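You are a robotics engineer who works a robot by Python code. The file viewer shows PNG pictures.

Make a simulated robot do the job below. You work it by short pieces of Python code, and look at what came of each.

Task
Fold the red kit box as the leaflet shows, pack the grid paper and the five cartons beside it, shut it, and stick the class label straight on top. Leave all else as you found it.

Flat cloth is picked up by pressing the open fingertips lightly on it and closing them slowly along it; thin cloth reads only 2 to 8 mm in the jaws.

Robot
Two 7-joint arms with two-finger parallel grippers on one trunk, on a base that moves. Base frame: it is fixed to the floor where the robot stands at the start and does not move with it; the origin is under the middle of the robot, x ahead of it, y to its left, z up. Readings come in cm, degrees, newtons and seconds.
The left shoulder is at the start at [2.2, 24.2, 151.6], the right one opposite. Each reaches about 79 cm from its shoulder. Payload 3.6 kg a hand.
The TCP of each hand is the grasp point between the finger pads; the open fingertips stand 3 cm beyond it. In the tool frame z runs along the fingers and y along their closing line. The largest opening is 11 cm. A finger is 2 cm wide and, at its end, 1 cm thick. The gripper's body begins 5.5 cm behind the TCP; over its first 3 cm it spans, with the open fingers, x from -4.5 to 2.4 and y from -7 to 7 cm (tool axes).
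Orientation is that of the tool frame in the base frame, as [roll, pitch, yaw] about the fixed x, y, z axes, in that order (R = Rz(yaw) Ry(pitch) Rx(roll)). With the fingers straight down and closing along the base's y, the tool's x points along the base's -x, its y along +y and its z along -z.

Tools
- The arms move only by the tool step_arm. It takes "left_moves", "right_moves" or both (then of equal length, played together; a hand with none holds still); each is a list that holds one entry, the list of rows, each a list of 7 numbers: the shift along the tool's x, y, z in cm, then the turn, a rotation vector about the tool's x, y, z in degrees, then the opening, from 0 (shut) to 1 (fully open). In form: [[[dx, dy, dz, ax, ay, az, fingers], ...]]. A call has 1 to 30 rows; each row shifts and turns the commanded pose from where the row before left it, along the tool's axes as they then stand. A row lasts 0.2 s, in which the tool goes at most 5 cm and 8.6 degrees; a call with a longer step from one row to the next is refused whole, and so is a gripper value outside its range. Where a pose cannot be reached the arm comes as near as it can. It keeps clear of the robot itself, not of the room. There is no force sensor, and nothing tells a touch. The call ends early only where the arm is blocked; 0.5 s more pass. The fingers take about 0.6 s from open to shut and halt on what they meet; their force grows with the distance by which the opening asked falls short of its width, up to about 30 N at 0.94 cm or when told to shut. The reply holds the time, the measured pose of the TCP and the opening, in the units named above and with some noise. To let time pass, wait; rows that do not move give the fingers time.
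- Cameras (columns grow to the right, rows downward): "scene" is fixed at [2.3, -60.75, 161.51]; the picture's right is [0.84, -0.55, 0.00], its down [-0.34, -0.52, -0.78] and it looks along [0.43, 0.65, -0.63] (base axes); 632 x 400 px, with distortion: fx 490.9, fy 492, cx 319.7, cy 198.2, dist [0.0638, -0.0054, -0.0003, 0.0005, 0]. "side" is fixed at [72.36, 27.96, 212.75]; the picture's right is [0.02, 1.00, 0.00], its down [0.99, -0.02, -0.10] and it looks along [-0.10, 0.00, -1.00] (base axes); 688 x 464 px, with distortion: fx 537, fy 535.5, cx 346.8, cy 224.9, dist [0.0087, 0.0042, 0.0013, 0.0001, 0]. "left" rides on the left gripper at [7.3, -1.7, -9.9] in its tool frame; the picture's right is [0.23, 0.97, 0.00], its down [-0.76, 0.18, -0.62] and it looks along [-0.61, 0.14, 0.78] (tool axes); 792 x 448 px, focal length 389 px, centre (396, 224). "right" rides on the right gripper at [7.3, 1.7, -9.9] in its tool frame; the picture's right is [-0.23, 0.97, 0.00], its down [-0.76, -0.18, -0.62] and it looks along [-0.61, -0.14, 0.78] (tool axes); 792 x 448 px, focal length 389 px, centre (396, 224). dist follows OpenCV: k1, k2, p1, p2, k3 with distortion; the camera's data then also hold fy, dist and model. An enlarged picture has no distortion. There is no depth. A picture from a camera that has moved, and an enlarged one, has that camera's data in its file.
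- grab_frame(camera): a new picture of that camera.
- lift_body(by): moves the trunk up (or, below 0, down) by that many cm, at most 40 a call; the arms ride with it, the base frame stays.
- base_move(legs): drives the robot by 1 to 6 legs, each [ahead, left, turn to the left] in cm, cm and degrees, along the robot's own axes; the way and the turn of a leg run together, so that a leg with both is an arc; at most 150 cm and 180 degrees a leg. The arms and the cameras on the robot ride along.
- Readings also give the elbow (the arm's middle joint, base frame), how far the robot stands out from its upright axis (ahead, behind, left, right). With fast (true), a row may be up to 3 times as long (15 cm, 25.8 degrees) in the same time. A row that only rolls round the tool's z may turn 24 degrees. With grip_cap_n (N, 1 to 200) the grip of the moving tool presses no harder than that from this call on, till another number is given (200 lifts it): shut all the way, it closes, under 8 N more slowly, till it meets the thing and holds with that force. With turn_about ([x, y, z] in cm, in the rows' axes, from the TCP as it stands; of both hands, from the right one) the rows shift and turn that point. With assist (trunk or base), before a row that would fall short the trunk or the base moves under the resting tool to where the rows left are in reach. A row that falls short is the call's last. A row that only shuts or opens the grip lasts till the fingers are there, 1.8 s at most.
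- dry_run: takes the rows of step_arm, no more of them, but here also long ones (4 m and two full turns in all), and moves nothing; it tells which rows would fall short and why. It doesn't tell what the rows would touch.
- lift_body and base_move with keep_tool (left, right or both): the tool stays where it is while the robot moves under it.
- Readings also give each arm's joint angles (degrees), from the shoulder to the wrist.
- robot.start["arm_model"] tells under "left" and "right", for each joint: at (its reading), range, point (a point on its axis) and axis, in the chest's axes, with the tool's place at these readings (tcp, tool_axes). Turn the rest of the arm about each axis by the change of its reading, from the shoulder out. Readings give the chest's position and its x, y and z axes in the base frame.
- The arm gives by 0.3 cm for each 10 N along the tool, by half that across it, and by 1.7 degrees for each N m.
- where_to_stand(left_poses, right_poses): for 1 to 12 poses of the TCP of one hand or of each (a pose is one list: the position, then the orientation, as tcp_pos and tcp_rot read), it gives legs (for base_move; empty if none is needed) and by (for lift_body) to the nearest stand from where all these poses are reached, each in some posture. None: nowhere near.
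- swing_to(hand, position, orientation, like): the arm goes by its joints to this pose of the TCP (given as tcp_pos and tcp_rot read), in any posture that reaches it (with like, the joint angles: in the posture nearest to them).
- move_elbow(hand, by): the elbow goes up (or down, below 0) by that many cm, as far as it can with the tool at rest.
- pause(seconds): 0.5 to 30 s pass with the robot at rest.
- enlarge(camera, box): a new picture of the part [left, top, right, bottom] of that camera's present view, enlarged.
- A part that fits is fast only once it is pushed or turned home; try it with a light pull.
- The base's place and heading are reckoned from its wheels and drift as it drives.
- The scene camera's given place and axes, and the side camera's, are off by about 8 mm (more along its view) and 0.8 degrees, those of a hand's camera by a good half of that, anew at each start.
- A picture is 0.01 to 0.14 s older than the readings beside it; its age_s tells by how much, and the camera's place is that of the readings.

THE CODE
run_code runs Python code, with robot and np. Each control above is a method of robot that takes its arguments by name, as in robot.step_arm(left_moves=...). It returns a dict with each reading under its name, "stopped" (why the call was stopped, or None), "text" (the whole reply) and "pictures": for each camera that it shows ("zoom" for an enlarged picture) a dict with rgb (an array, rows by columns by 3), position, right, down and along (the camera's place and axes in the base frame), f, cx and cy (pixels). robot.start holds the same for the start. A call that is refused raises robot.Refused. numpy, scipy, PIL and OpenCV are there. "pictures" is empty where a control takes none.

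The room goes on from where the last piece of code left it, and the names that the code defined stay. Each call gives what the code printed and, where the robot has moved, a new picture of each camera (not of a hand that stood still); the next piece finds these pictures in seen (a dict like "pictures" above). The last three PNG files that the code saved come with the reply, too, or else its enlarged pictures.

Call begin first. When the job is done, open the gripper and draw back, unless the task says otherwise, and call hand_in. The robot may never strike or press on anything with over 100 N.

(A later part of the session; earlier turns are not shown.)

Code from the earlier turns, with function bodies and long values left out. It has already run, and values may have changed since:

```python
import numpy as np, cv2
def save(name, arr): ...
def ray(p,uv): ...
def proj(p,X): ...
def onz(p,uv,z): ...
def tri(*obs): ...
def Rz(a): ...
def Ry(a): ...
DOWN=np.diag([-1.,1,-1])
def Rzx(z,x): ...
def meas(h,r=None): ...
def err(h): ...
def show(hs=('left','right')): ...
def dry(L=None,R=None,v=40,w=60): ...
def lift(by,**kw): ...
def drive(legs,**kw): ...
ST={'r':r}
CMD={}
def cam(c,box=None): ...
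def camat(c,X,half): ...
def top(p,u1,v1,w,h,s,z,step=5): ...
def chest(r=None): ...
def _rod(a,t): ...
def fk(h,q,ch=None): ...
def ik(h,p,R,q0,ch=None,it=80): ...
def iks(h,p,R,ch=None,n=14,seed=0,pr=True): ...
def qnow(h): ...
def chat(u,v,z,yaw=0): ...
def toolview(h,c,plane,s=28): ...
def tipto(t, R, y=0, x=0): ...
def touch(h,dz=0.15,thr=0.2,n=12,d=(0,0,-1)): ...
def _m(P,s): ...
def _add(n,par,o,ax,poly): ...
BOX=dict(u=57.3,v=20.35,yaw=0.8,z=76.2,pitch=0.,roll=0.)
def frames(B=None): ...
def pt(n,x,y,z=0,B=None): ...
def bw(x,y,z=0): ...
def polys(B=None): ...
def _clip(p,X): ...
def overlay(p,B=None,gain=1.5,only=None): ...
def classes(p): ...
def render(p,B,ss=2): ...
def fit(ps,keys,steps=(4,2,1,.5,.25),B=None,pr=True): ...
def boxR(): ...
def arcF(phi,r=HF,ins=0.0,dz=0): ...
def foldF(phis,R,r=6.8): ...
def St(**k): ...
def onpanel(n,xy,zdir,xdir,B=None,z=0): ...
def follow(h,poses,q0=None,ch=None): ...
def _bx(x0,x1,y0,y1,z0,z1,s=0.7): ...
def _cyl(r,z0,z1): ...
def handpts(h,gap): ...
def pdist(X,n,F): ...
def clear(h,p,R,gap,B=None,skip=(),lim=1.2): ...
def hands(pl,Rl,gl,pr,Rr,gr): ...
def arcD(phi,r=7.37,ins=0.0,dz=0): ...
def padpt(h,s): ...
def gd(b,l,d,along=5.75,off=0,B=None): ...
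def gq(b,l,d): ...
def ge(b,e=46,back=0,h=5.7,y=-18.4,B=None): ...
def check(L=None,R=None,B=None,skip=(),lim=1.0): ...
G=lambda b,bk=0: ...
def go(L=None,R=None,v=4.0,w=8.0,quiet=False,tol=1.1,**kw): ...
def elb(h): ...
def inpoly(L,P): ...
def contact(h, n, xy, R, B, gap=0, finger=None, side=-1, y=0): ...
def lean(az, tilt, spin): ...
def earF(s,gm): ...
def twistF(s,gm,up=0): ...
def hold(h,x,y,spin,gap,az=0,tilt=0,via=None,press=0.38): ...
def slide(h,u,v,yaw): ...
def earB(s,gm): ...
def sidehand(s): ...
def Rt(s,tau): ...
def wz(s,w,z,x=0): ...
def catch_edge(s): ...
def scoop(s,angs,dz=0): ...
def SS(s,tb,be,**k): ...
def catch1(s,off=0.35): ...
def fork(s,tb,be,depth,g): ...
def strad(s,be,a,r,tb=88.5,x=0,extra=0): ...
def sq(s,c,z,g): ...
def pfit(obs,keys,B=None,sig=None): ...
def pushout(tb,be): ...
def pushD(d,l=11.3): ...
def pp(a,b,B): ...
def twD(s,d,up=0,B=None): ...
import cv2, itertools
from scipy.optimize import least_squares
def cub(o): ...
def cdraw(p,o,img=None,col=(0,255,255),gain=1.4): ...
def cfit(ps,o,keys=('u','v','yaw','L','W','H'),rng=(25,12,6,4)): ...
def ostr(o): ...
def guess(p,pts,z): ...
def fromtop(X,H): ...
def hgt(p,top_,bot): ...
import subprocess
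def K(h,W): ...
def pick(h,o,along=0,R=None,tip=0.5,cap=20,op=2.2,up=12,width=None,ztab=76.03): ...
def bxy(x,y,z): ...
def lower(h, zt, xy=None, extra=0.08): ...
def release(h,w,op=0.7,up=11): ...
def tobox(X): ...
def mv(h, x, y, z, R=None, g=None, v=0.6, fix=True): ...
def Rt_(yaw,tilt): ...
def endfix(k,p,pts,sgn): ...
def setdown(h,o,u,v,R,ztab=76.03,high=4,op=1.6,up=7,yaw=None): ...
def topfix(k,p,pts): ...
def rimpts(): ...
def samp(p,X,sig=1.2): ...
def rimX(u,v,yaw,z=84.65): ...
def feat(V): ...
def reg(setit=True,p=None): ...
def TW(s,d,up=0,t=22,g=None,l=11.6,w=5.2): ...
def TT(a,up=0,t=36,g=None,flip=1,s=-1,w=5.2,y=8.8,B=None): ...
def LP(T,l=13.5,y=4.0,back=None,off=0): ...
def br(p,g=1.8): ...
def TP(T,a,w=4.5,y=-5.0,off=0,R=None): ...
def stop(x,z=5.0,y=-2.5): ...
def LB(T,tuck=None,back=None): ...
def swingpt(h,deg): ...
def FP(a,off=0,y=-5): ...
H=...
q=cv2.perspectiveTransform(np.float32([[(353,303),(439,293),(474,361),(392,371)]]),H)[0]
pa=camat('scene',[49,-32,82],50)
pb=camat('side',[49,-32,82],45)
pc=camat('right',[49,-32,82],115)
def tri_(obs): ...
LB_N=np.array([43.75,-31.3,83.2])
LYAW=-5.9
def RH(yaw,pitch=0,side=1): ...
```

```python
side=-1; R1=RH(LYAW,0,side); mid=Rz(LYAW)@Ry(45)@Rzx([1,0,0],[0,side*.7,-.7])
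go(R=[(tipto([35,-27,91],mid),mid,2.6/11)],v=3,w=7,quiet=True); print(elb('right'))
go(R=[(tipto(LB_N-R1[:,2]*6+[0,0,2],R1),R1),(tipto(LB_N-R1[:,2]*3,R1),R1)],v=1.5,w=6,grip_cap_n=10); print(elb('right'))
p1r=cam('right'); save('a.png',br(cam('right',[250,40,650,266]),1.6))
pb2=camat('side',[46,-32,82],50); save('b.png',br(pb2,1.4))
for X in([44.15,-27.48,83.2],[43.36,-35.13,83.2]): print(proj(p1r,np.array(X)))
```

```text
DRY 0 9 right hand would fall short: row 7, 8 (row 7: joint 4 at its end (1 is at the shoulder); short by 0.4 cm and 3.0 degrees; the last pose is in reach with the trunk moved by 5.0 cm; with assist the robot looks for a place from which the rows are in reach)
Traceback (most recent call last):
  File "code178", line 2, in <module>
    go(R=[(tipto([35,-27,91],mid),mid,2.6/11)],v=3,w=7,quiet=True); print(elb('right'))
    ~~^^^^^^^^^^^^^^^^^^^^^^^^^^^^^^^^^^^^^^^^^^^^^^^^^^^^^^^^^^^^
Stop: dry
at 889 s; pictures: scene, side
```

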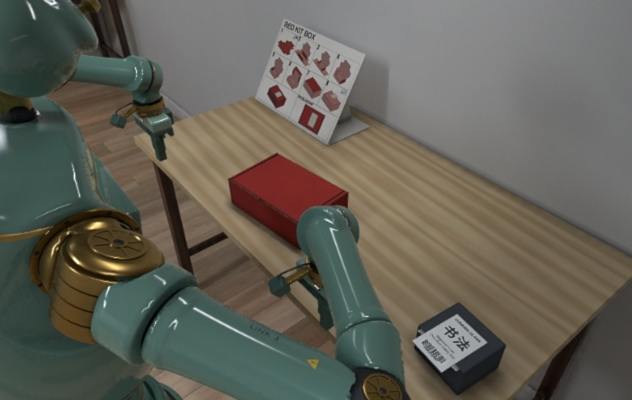

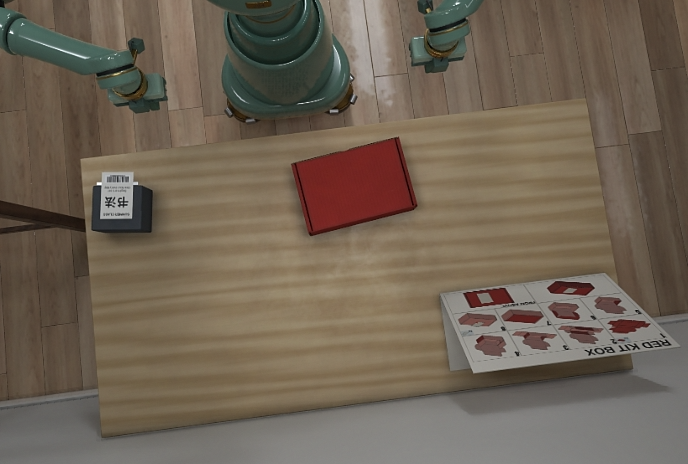

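```python
go(R=[(np.array([38,-22,92.]),None,2.6/11),(tipto([40,-27,89.5],mid),mid)],v=3,w=7,quiet=True); print(elb('right'))
go(R=[(tipto(LB_N-R1[:,2]*4.5+[0,0,2],R1),R1),(tipto(LB_N-R1[:,2]*3,R1),R1)],v=1.5,w=6,grip_cap_n=10); print(elb('right'))
p1r=cam('right'); save('a.png',br(cam('right',[250,40,650,266]),1.6))
pb2=camat('side',[46,-32,82],50); save('b.png',br(pb2,1.4))
for X in([44.15,-27.48,83.2],[43.36,-35.13,83.2]): print(proj(p1r,np.array(X)))
```

```text
[  7.36 -46.73 114.59]
R p [ 37.71 -30.54  83.32] tip [ 40.69 -30.85  83.3 ] z [ 0.99 -0.1  -0.01] err [-0.07  0.15  0.12] 0.3 gap 2.61 q [ 34  66 -90 103 -44 -87  74]
[  8.26 -43.62 105.31]
[[410.76 205.61]]
[[370.75  44.31]]
at 895 s; pictures: scene, right, side, a.png, b.png
```

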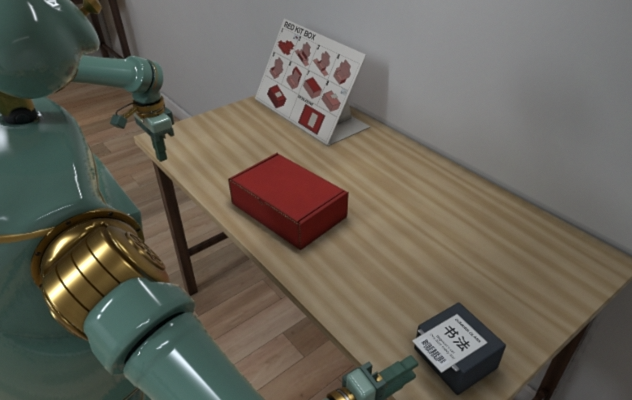

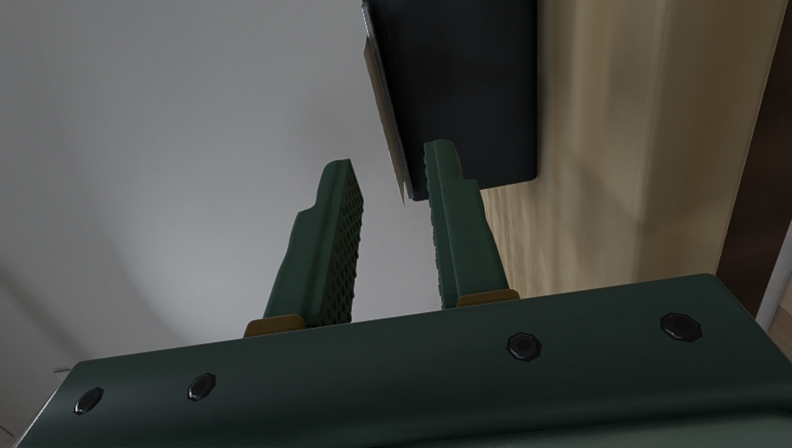

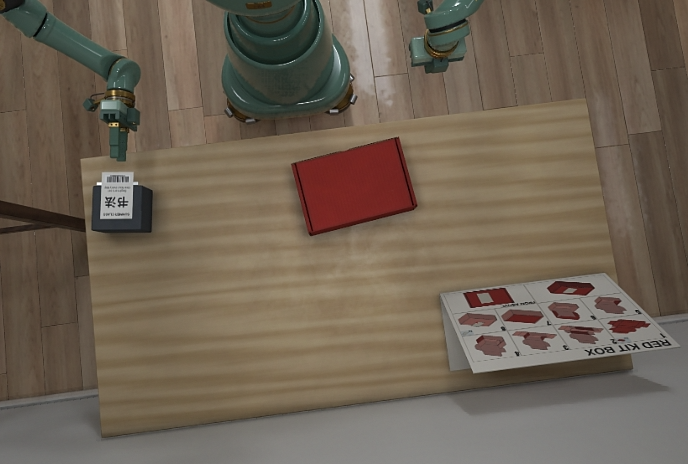

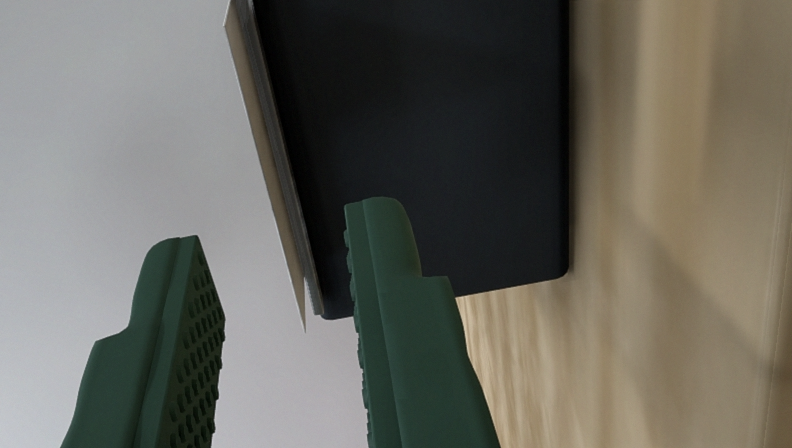

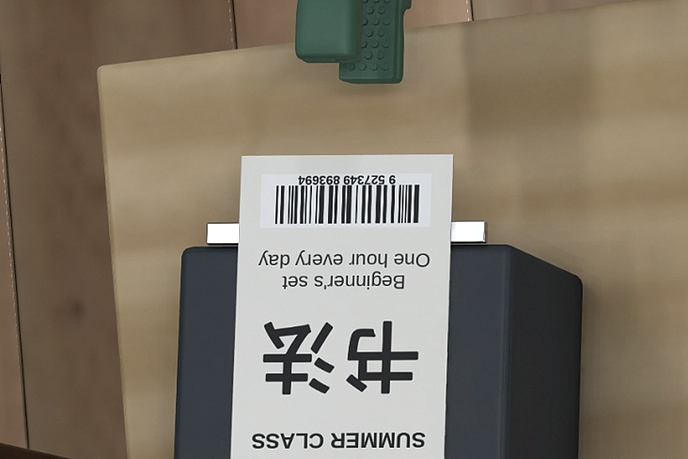

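```python
pz=cam('right',[250,40,650,266]); pm,Rm=meas('right'); g=ST['r']['right_finger_gap']
# finger pad corners as the model sees them, and as picked
for y,uv in((-g/2,(197,236)),(g/2,(345,206))):
    print('pad',y,proj(pz,pm+Rm@[1,y,3]),uv)
def tool_y(uv,x,z):
    ys=np.arange(-2,2,0.005); e=[np.linalg.norm(np.ravel(proj(pz,pm+Rm@[x,y,z]))-uv) for y in ys]; return ys[np.argmin(e)],min(e)
print(tool_y((197,236),1,3),tool_y((345,206),1,3))
print('label corners',tool_y((224,24),3.8,6.0),tool_y((305,333),-3.8,6.0))
print(Rm.T@(LB_N-pm), tri((pz,(224,24)),(pb2,(242,156))),tri((pz,(305,333)),(pb2,(453,154))))
```

```text
pad -1.305 [[198.76 238.5 ]] (197, 236)
pad 1.305 [[337.57 211.11]] (345, 206)
(np.float64(-1.3300000000000143), np.float64(2.791387081693252)) (np.float64(1.4549999999999264), np.float64(3.5781539507465965))
label corners (np.float64(-0.2600000000000371), np.float64(0.11962393787387884)) (np.float64(-0.2550000000000372), np.float64(2.3085879248579744))
[0.13 0.09 6.09] (array([ 43.32, -34.84,  83.51]), [0.10603528688043856, 0.10603528688042727]) (array([ 44.14, -27.28,  83.54]), [0.12478420107393662, 0.12478420107392954])
at 895 s; pictures: 1612_zoom.png
```

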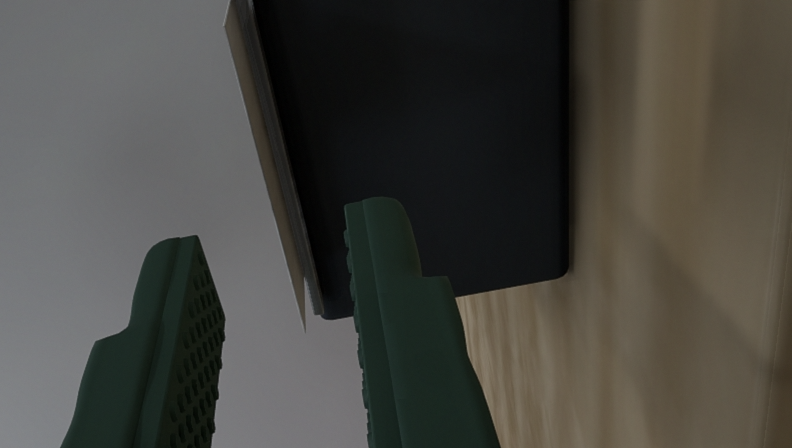

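```python
P=CMD['right'][0]+[0,0,0.3]+R1[:,0]*0.0
go(R=[(P,R1),(P+R1[:,2]*4.75,R1,2.0/11)],v=0.5)
pz=cam('right',[250,40,650,266]); save('a.png',br(pz,1.8))
pb2=camat('side',[46,-32,82],40); save('b.png',br(pb2,1.4))
```

```text
R p [ 42.48 -31.05  83.59] tip [ 45.47 -31.37  83.6 ] z [ 0.99 -0.1   0.  ] err [-0.02  0.12  0.09] 0.2 gap 1.99 q [ 38  63 -88  97 -44 -80  72]
at 897 s; pictures: scene, right, side, a.png, b.png
```

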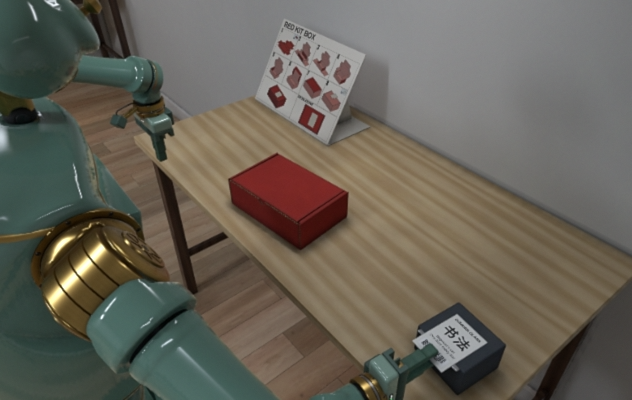

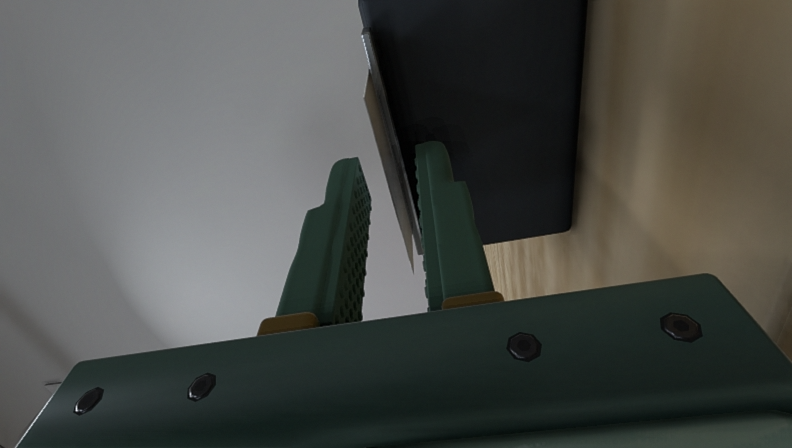

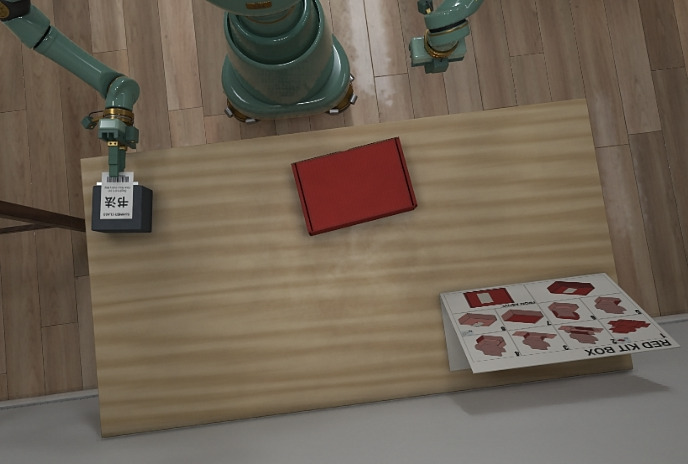

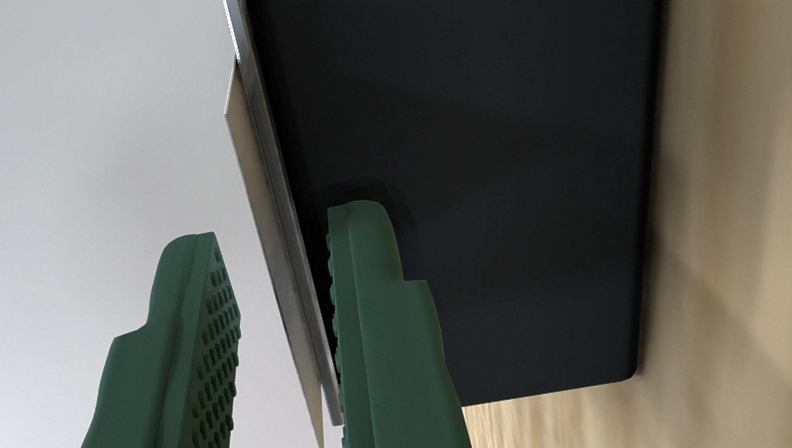

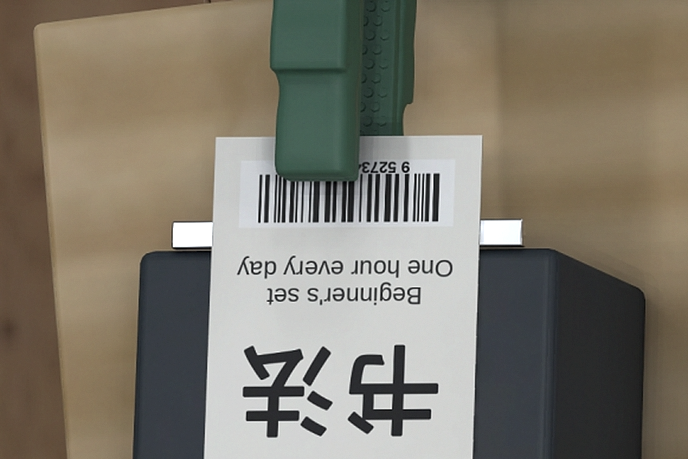

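```python
pm,Rm=meas('right'); print(tool_y((225,113),3.8,1.45))
P=CMD['right'][0]+R1[:,2]*0.15
go(R=[(P,R1,1.0/11),(P,R1,0.4/11)],quiet=True,grip_cap_n=15); go(R=[(P,R1,0)])
ims=[br(cam('right',[250,40,650,266]),1.8)]
go(R=[(P+[0,0,0.9],R1)],v=0.15)
ims.append(br(cam('right',[250,40,650,266]),1.8)); save('a.png',np.vstack(ims))
save('b.png',br(camat('scene',[49,-32,82],50),1.4)); save('c.png',br(camat('side',[49,-32,82],45),1.4))
```

```text
(np.float64(0.07499999999995577), np.float64(5.714275528325671))
R p [ 42.63 -31.1   83.64] tip [ 45.61 -31.41  83.63] z [ 0.99 -0.1  -0.  ] err [-0.03  0.09  0.14] 0.1 gap 0.0 q [ 40  63 -90  97 -43 -80  73]
R p [ 42.51 -31.11  84.41] tip [ 45.49 -31.42  84.4 ] z [ 0.99 -0.1  -0.  ] err [-0.15  0.07  0.01] 0.2 gap 0.0 q [ 41  64 -90  99 -42 -80  71]
at 907 s; pictures: scene, right, side, a.png, b.png, c.png
```

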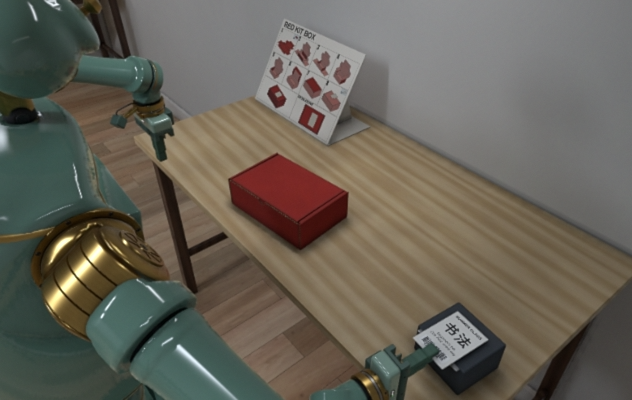

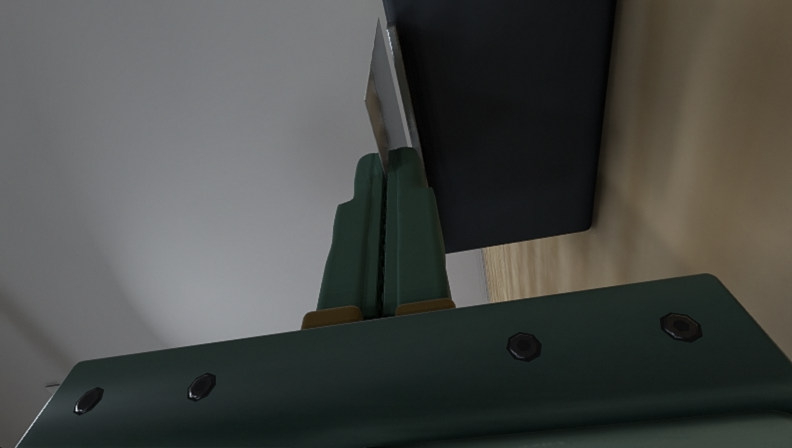

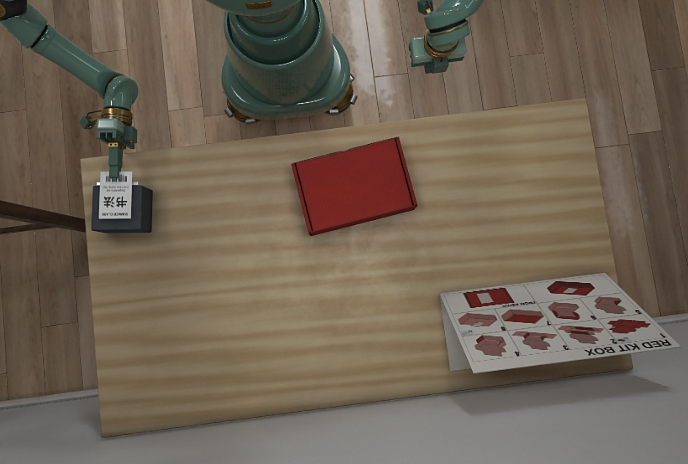

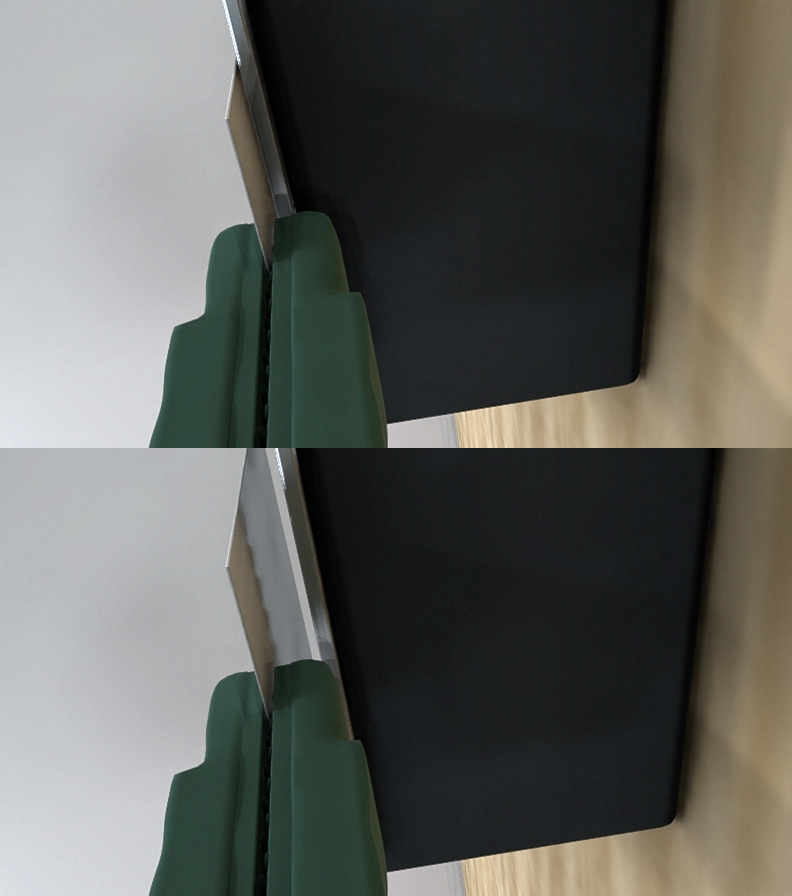

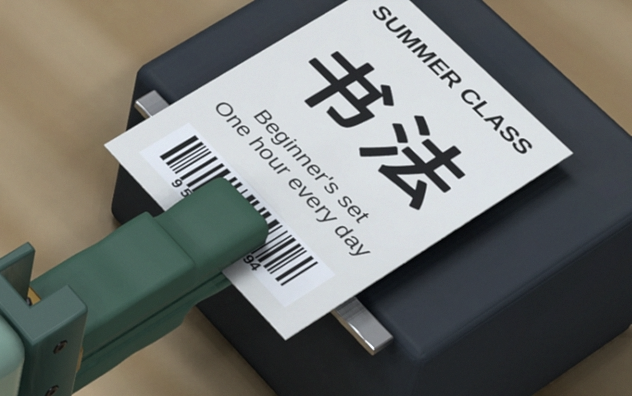

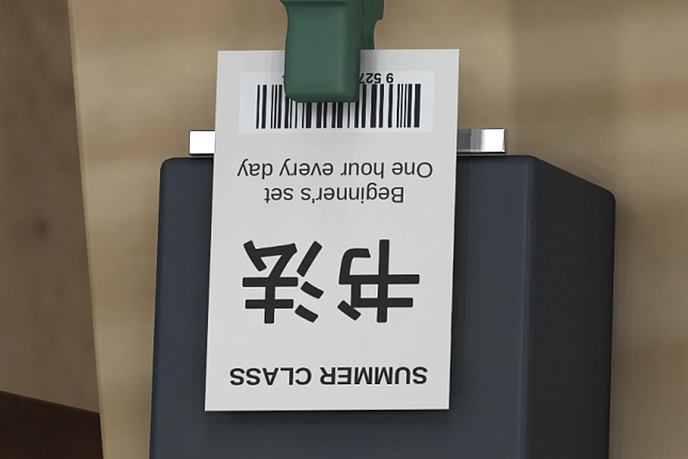

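```python
BOX.update(front=89.7)
R2=RH(BOX['yaw'],7,side)
P=CMD['right'][0].copy()
W=[(P+[0,0,8],R1),(tipto([45,-5,92],RH(0,3,side)),RH(0,3,side)),(tipto(bw(-4.1,-1.9,15),R2),R2),(tipto(bw(-4.1,-1.9,12.2),R2),R2)]
check(R=W,lim=2)
go(R=W[:1],v=1,quiet=True); go(R=W[1:3],v=2.5,quiet=True); go(R=W[3:],v=0.7); print(elb('right'))
ps=camat('side',bw(0,0,8.5),68); save('a.png',br(ps,1.3)); pS=camat('scene',bw(0,0,8.5),72); save('b.png',br(pS,1.3)); pR_=cam('right')
```

```text
n 45 hands 15.7 {}
R p [46.44 22.9  88.95] tip [49.39 23.31 88.58] z [ 0.98  0.14 -0.12] err [-0.1   0.13  0.18] 0.3 gap 0.0 q [ 51 -11 -90  67 -16 -87  33]
[22.12 -7.32 97.81]
at 916 s; pictures: scene, right, side, a.png, b.png
```

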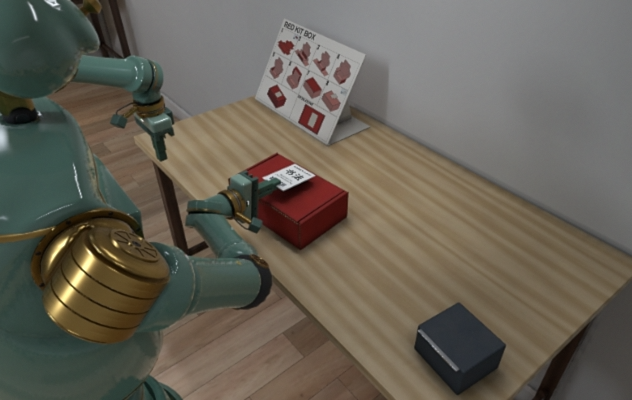

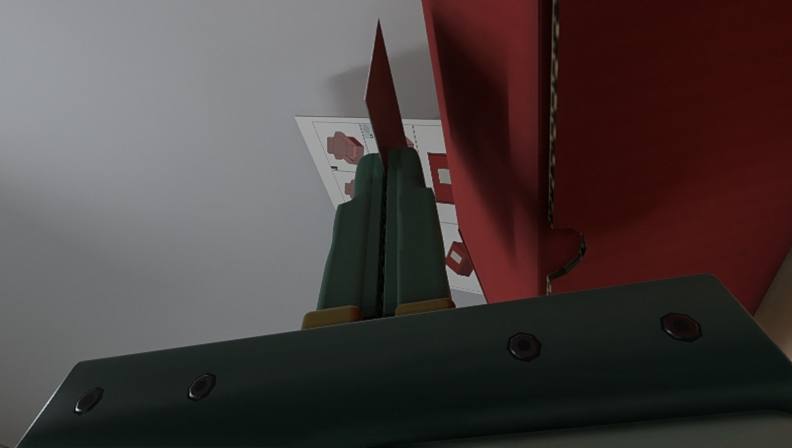

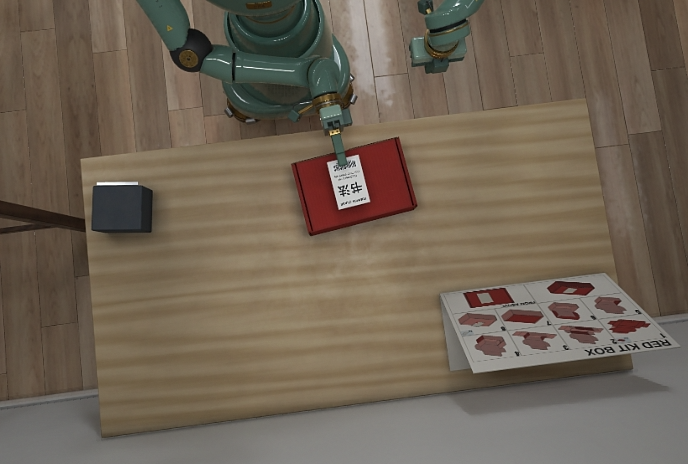

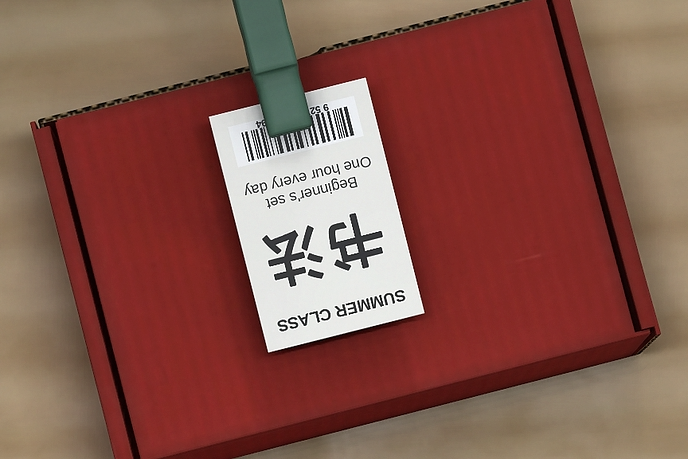

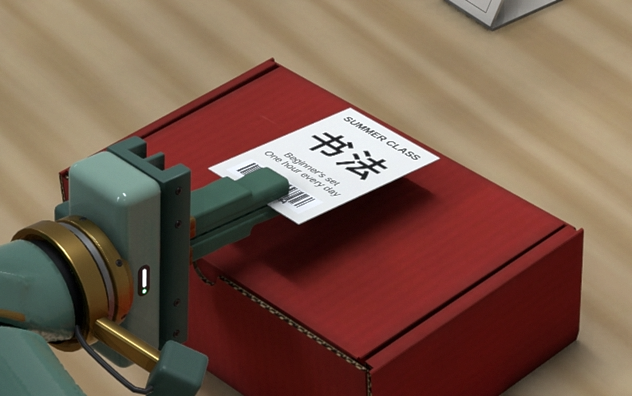

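```python
ZL=84.68
def rectB(p,z=ZL,s=36,X=10.5,Y=15):
    xs=np.arange(X,-X,-1/s); ys=np.arange(Y,-Y,-1/s); G=np.stack(np.meshgrid(xs,ys,indexing='ij'),-1).reshape(-1,2)
    P=np.c_[G,np.zeros(len(G))]@Rz(BOX['yaw']).T+[BOX['u'],BOX['v'],z]; q=proj(p,P).astype(np.float32).reshape(len(xs),len(ys),2)
    return cv2.remap(p['rgb'],q[...,0],q[...,1],cv2.INTER_CUBIC),xs,ys
def labcorners(p):
    im=p['rgb'].astype(float); m=(im[...,1]>0.75*im[...,0])&(im.min(-1)>0.62*np.percentile(im[...,2],99.5))&(im[...,2]>0.85*im[...,0])
    n,lab,st,_=cv2.connectedComponentsWithStats(m.astype(np.uint8)); k=1+st[1:,4].argmax()
    c=max(cv2.findContours((lab==k).astype(np.uint8),cv2.RETR_EXTERNAL,cv2.CHAIN_APPROX_NONE)[0],key=len); h=cv2.convexHull(c)
    for e in np.arange(2,30,1):
        q=cv2.approxPolyDP(h,e,True)[:,0].astype(float)
        if len(q)==4: break
    pts=c[:,0].astype(float); L=[]; cen=q.mean(0)
    for a,b in zip(q,np.roll(q,-1,0)):
        d=(b-a)/np.linalg.norm(b-a); nn=np.array([d[1],-d[0]]); t=(pts-a)@d; S=pts[(abs((pts-a)@nn)<2.5)&(t>4)&(t<np.linalg.norm(b-a)-4)]
        vx,vy,x0,y0=cv2.fitLine(S.astype(np.float32),cv2.DIST_HUBER,0,.01,.01).ravel(); nn=np.array([vy,-vx]); nn*=np.sign(nn@([x0,y0]-cen)); L.append((nn,nn@[x0,y0]+0.5))
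    return np.array([np.linalg.solve([L[i-1][0],L[i][0]],[L[i-1][1],L[i][1]]) for i in range(4)])
ps=camat('side',bw(0,0,8.5),80)
im,xs,ys=rectB(ps); im=np.clip(im*1.6,0,255).astype(np.uint8).copy()
px=lambda x,y:(int(round((15-y)*36)),int(round((10.5-x)*36)))
for y in(-12.25,12.25,-13.38,13.38): cv2.line(im,px(10.5,y),px(-10.5,y),(0,255,255),1)
for x in(-8.83,8.83): cv2.line(im,px(x,15),px(x,-15),(0,255,255),1)
save('a.png',im); print(labcorners(ps))
```

```text
[[361.91  99.76]
 [412.15 300.17]
 [279.03 333.71]
 [228.52 133.06]]
at 916 s; pictures: a.png
```

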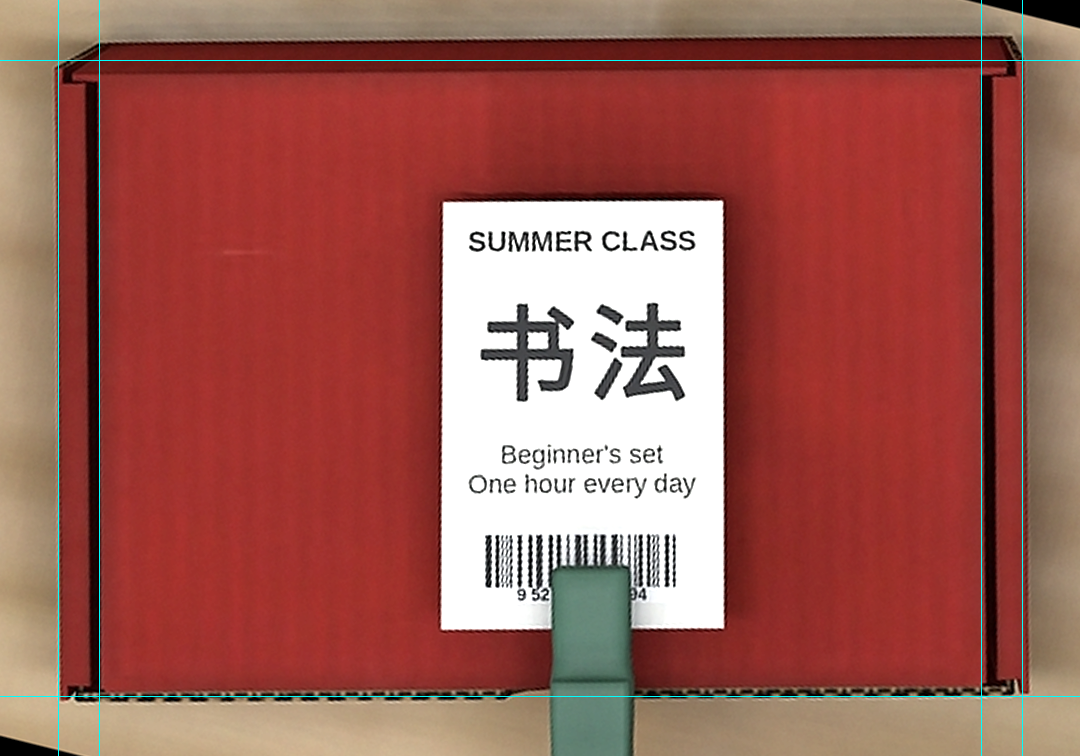

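```python
c=bw(-0.13,-0.04,0); BOX.update(u=c[0],v=c[1],yaw=8.2)
def labpose(p=None,pr=True):
    p=p or camat('side',bw(0,0,8.5),80); pm,Rm=meas('right'); n=Rm[:,1]; Q=labcorners(p); X=[]
    for q in Q:
        d=np.ravel(ray(p,q)); X.append(p['position']+d*((pm-p['position'])@n)/(d@n))
    X=np.array(X); T=tobox(X); i=np.argsort(T[:,0]); near,far=T[i[:2]],T[i[2:]]
    near=near[np.argsort(near[:,1])]; far=far[np.argsort(far[:,1])]
    a=far.mean(0)-near.mean(0); b=(far[1]-far[0]+near[1]-near[0])/2
    yaw=(np.degrees(np.arctan2(a[1],a[0]))*11.5+np.degrees(np.arctan2(-b[0],b[1]))*7.5)/19
    if pr: print('near',near.mean(0),'far',far.mean(0),'yaw %.2f'%yaw,'size %.2f %.2f'%(np.linalg.norm(a),np.linalg.norm(b)),'roll dz %.2f'%b[2])
    return near.mean(0),far.mean(0),yaw,(X-pm)@Rm
nr,fr,yw,rel=labpose(ps); print(rel)
# cross-check of the far right corner's height with the hand camera
print(tri((pR_,(379,17)),(ps,(279.03,333.71))), tri((pR_,(364.5,100)),(ps,(228.52,133.06))), 'lid z',ZL)
print('scene',tri((pS,(440,158)),(ps,(279.03,333.71))),tri((pS,(349,108)),(ps,(412.15,300.17))),tri((pS,(299,224)),(ps,(228.52,133.06))),tri((pS,(208,168)),(ps,(361.91,99.76))))
```

```text
near [-5.95 -1.27 12.61] far [ 5.36 -1.32 11.21] yaw -0.25 size 11.39 7.59 roll dz 0.03
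[[-4.18  0.    1.1 ]
 [-4.2   0.   12.49]
 [ 3.4   0.   12.5 ]
 [ 3.4  -0.    1.11]]
(array([59.25, 21.07, 87.46]), [0.18069753937032762, 0.18069753937032784]) (array([48.1 , 19.51, 88.87]), [0.19822682415403373, 0.19822682415403864]) lid z 84.68
scene (array([59.24, 21.2 , 87.37]), [0.06816309733570497, 0.0681630973356872]) (array([58.14, 28.77, 87.41]), [0.0038434389897812494, 0.0038434389897893636]) (array([48.  , 19.66, 88.69]), [0.03605690988055336, 0.03605690988055335]) (array([46.92, 27.21, 88.79]), [0.024968341391058326, 0.024968341391060675])
at 916 s; pictures: none, as the robot has not moved
```

```python
FE=np.array([-0.40,0,12.5])
R3=Rz(0.25+CMD['right'][1][:,2][1]*0)@RH(7.7,8,side)
def labgo(z,corr=np.zeros(3),v=0.4):
    t=bw(5.65,-1.88,0); t[2]=ZL+z
    go(R=[(t-R3@FE+corr,R3)],v=v,w=1,quiet=True)
COR=-err('right')[0]
labgo(0.6,COR); nr,fr,yw,rel=labpose(); show(['right'])
save('a.png',br(cam('right',[300,0,560,200]),1.8))
```

```text
near [-5.72 -1.78 10.67] far [ 5.56 -1.83  9.04] yaw -0.26 size 11.39 7.59 roll dz -0.02
R p [46.79 22.41 87.02] tip [49.73 22.81 86.59] z [ 0.98  0.13 -0.14] err [-0.14  0.16  0.18] 0.3 gap 0.0 q [ 51 -11 -91  64 -16 -85  34]
at 917 s; pictures: scene, right, side, a.png
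```

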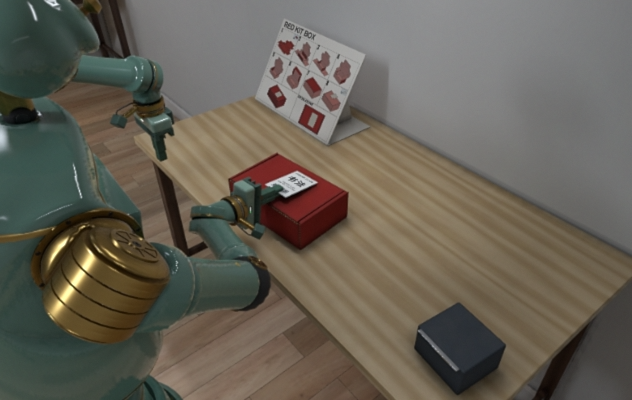

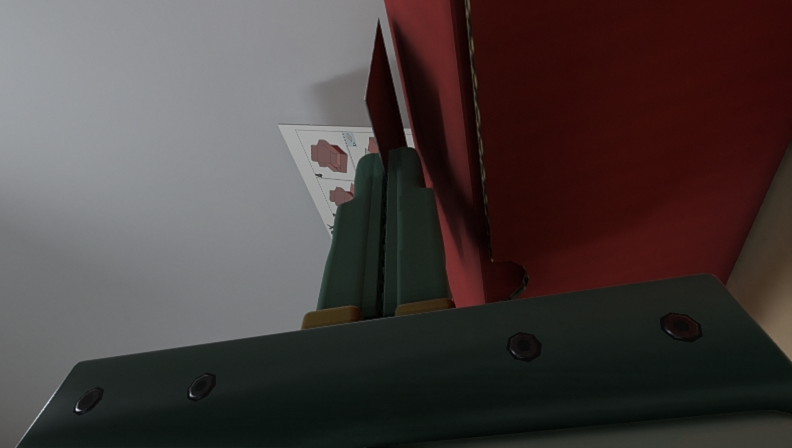

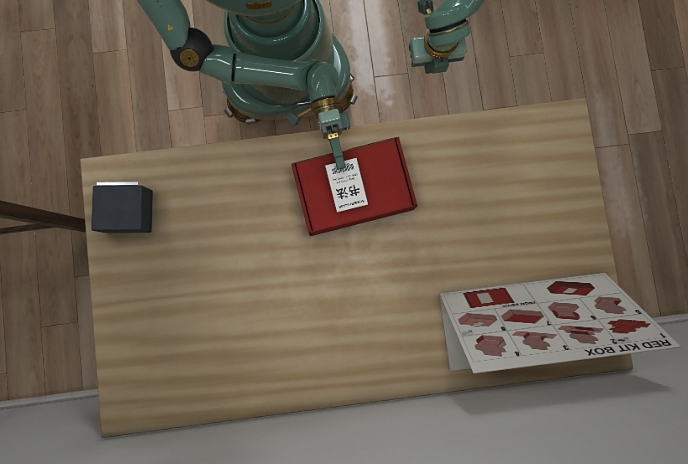

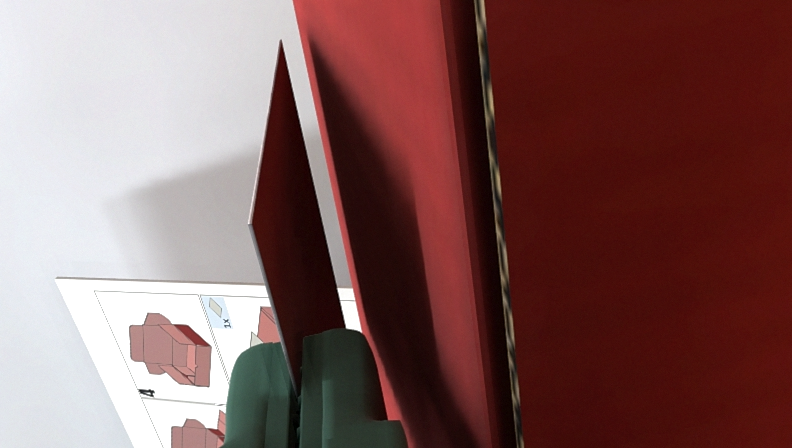

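```python
R3=Rz(0.25)@R3; COR=COR+boxR()@[0.08,-0.04,0]
labgo(0.17,COR,v=0.15); nr,fr,yw,rel=labpose()
RL0=boxR()@DOWN
def LS(x,z,y=-2.25): t=bw(x,y,0); t[2]=ZL+z; return tipto(t,RL0)
W=[(np.array([44,36,101.]),RL0,4.2/11),(LS(-7.5,9),RL0),(LS(-7.5,0.5),RL0)]
check(L=W+[(LS(-6.8,0.4),RL0)],lim=1); dry(L=W)
pm,Rm=CMD['right'][:2]; dry(R=[(pm-Rm[:,2]*3+[0,0,0.3],Rm),(pm-Rm[:,2]*6+[0,0,0.5],Rm),(pm-Rm[:,2]*6+[0,-10,3],Rm)])
save('a.png',br(cam('right',[300,0,560,200]),1.8))
```

```text
near [-5.52 -1.89 10.14] far [ 5.75 -1.95  8.51] yaw -0.25 size 11.38 7.59 roll dz -0.02
n 30 hands 0.9 {'l:f1-front': (0.9, 28), 'l:f1-lid': (0.5, 29), 'l:f1-tuck': (0.7, 28), 'l:f0-front': (0.8, 28), 'l:f0-lid': (0.5, 29), 'l:f0-tuck': (0.7, 28)}
every row is in reach
every row is in reach
at 919 s; pictures: scene, right, side, a.png
```

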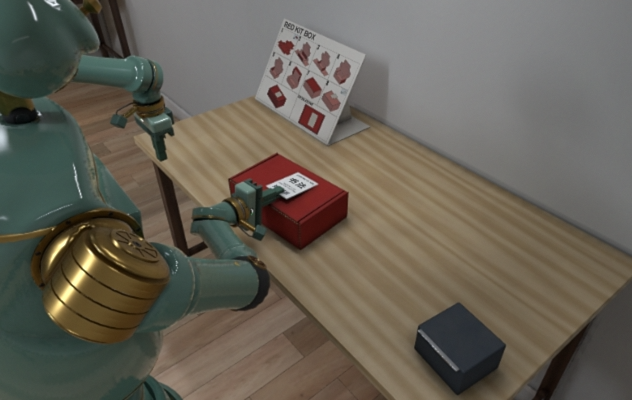

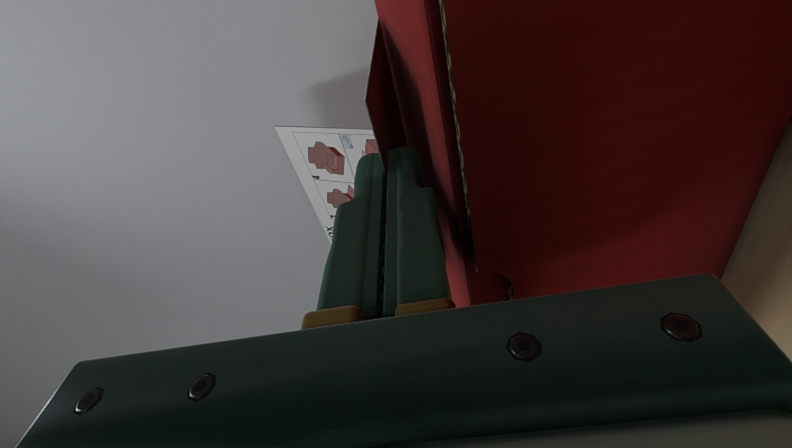

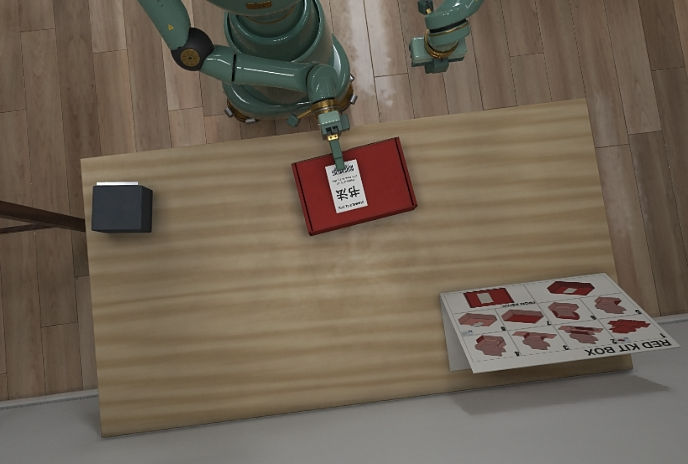

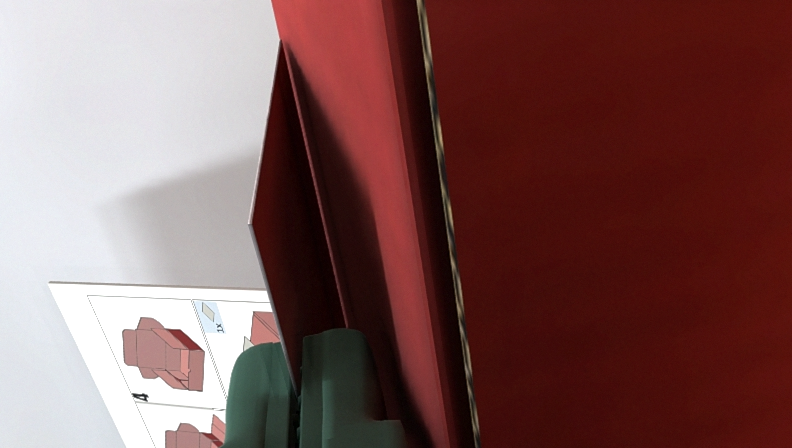

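```python
W=[(np.array([44,36,101.]),RL0,4.6/11),(LS(-7.4,9,-2.2),RL0),(LS(-7.4,3.5,-2.2),RL0)]
go(L=W[:2],v=2.5,quiet=True,grip_cap_n=200); go(L=W[2:],v=0.8); show(['right'])
save('a.png',br(cam('left',[200,20,620,260]),1.3)); save('b.png',br(camat('scene',bw(-5,-2,10),36),1.4))
```

```text
L p [46.33 22.15 90.99] tip [46.32 22.15 87.99] z [-0. -0. -1.] err [ 0.17 -0.16 -0.19] 0.2 gap 4.6 q [  70   27  -67   89  107 -122  105]
R p [47.02 22.45 86.56] tip [49.95 22.87 86.13] z [ 0.98  0.14 -0.14] err [-0.01  0.28  0.15] 0.4 gap 0.0 q [ 51 -11 -92  63 -17 -84  34]
at 924 s; pictures: scene, left, side, a.png, b.png
```

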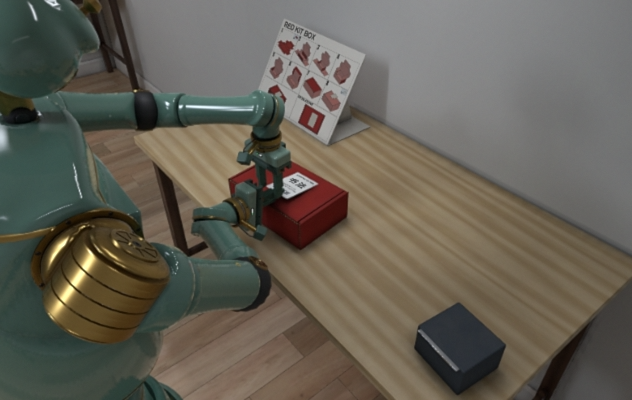

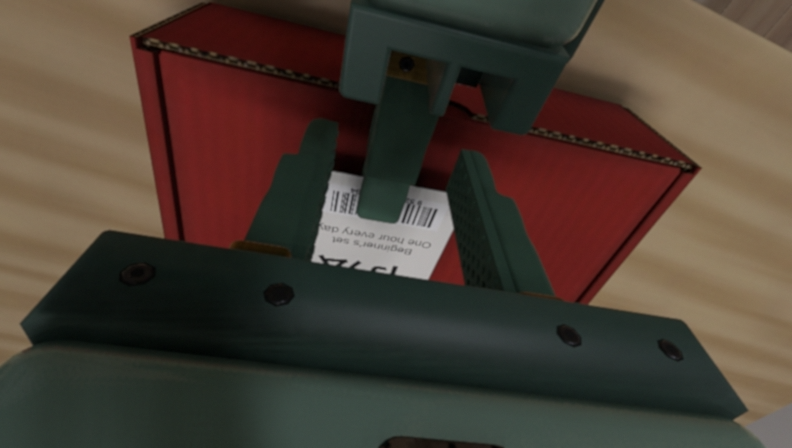

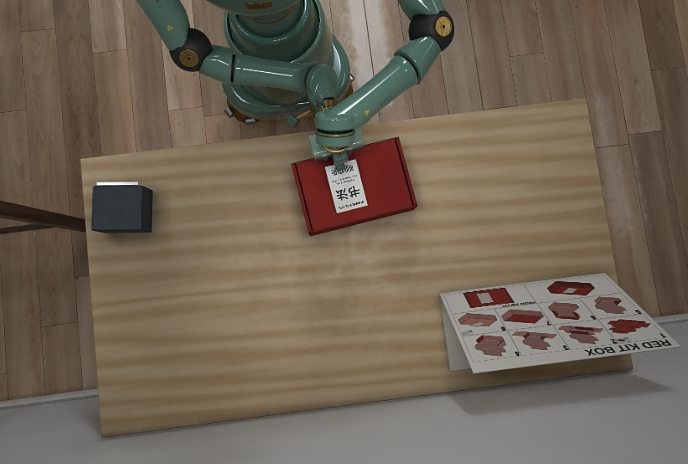

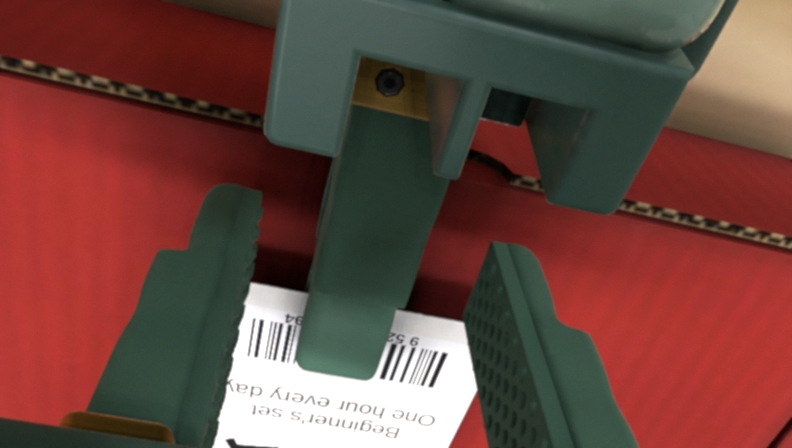

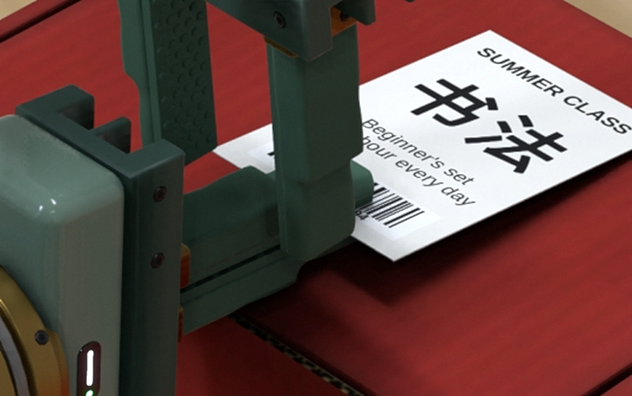

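```python
pz=cam('left',[200,20,620,260]); pm,Rm=meas('left')
E=guess(pz,[(252,283),(463,322)],86.34); F=guess(pz,[(297,366),(372,380)],87.1)
print('edge',tobox(E),'finger',tobox(F),'left tcp',tobox(pm))
print('pad corners',proj(pz,pm+Rm@[1,-2.3,3]),proj(pz,pm+Rm@[1,2.3,3]),proj(pz,pm+Rm@[-1,2.3,3]))
CL=-err('left')[0]
go(L=[(LS(-7.2,0.55,-2.25)+CL,RL0)],v=0.5); print(tobox(meas('left')[0]))
save('a.png',br(cam('left',[250,50,570,230]),1.3)); save('b.png',br(camat('scene',bw(-5,-2,10),26),1.4)); save('c.png',br(cam('right',[300,60,560,260]),2))
```

```text
edge [[-5.29 -4.79 10.14]
 [-5.32  0.53 10.14]] finger [[-3.62 -3.36 10.9 ]
 [-3.59 -1.43 10.9 ]] left tcp [-7.26 -2.38 14.79]
pad corners [[267.86 200.82]] [[487.7  247.15]] [[458.39 324.53]]
L p [46.36 22.46 88.25] tip [46.35 22.46 85.25] z [-0. -0. -1.] err [ 0.16  0.02 -0.17] 0.2 gap 4.6 q [  67   27  -66   86  102 -119  101]
[-7.18 -2.08 12.05]
at 925 s; pictures: scene, left, side, a.png, b.png, c.png
```

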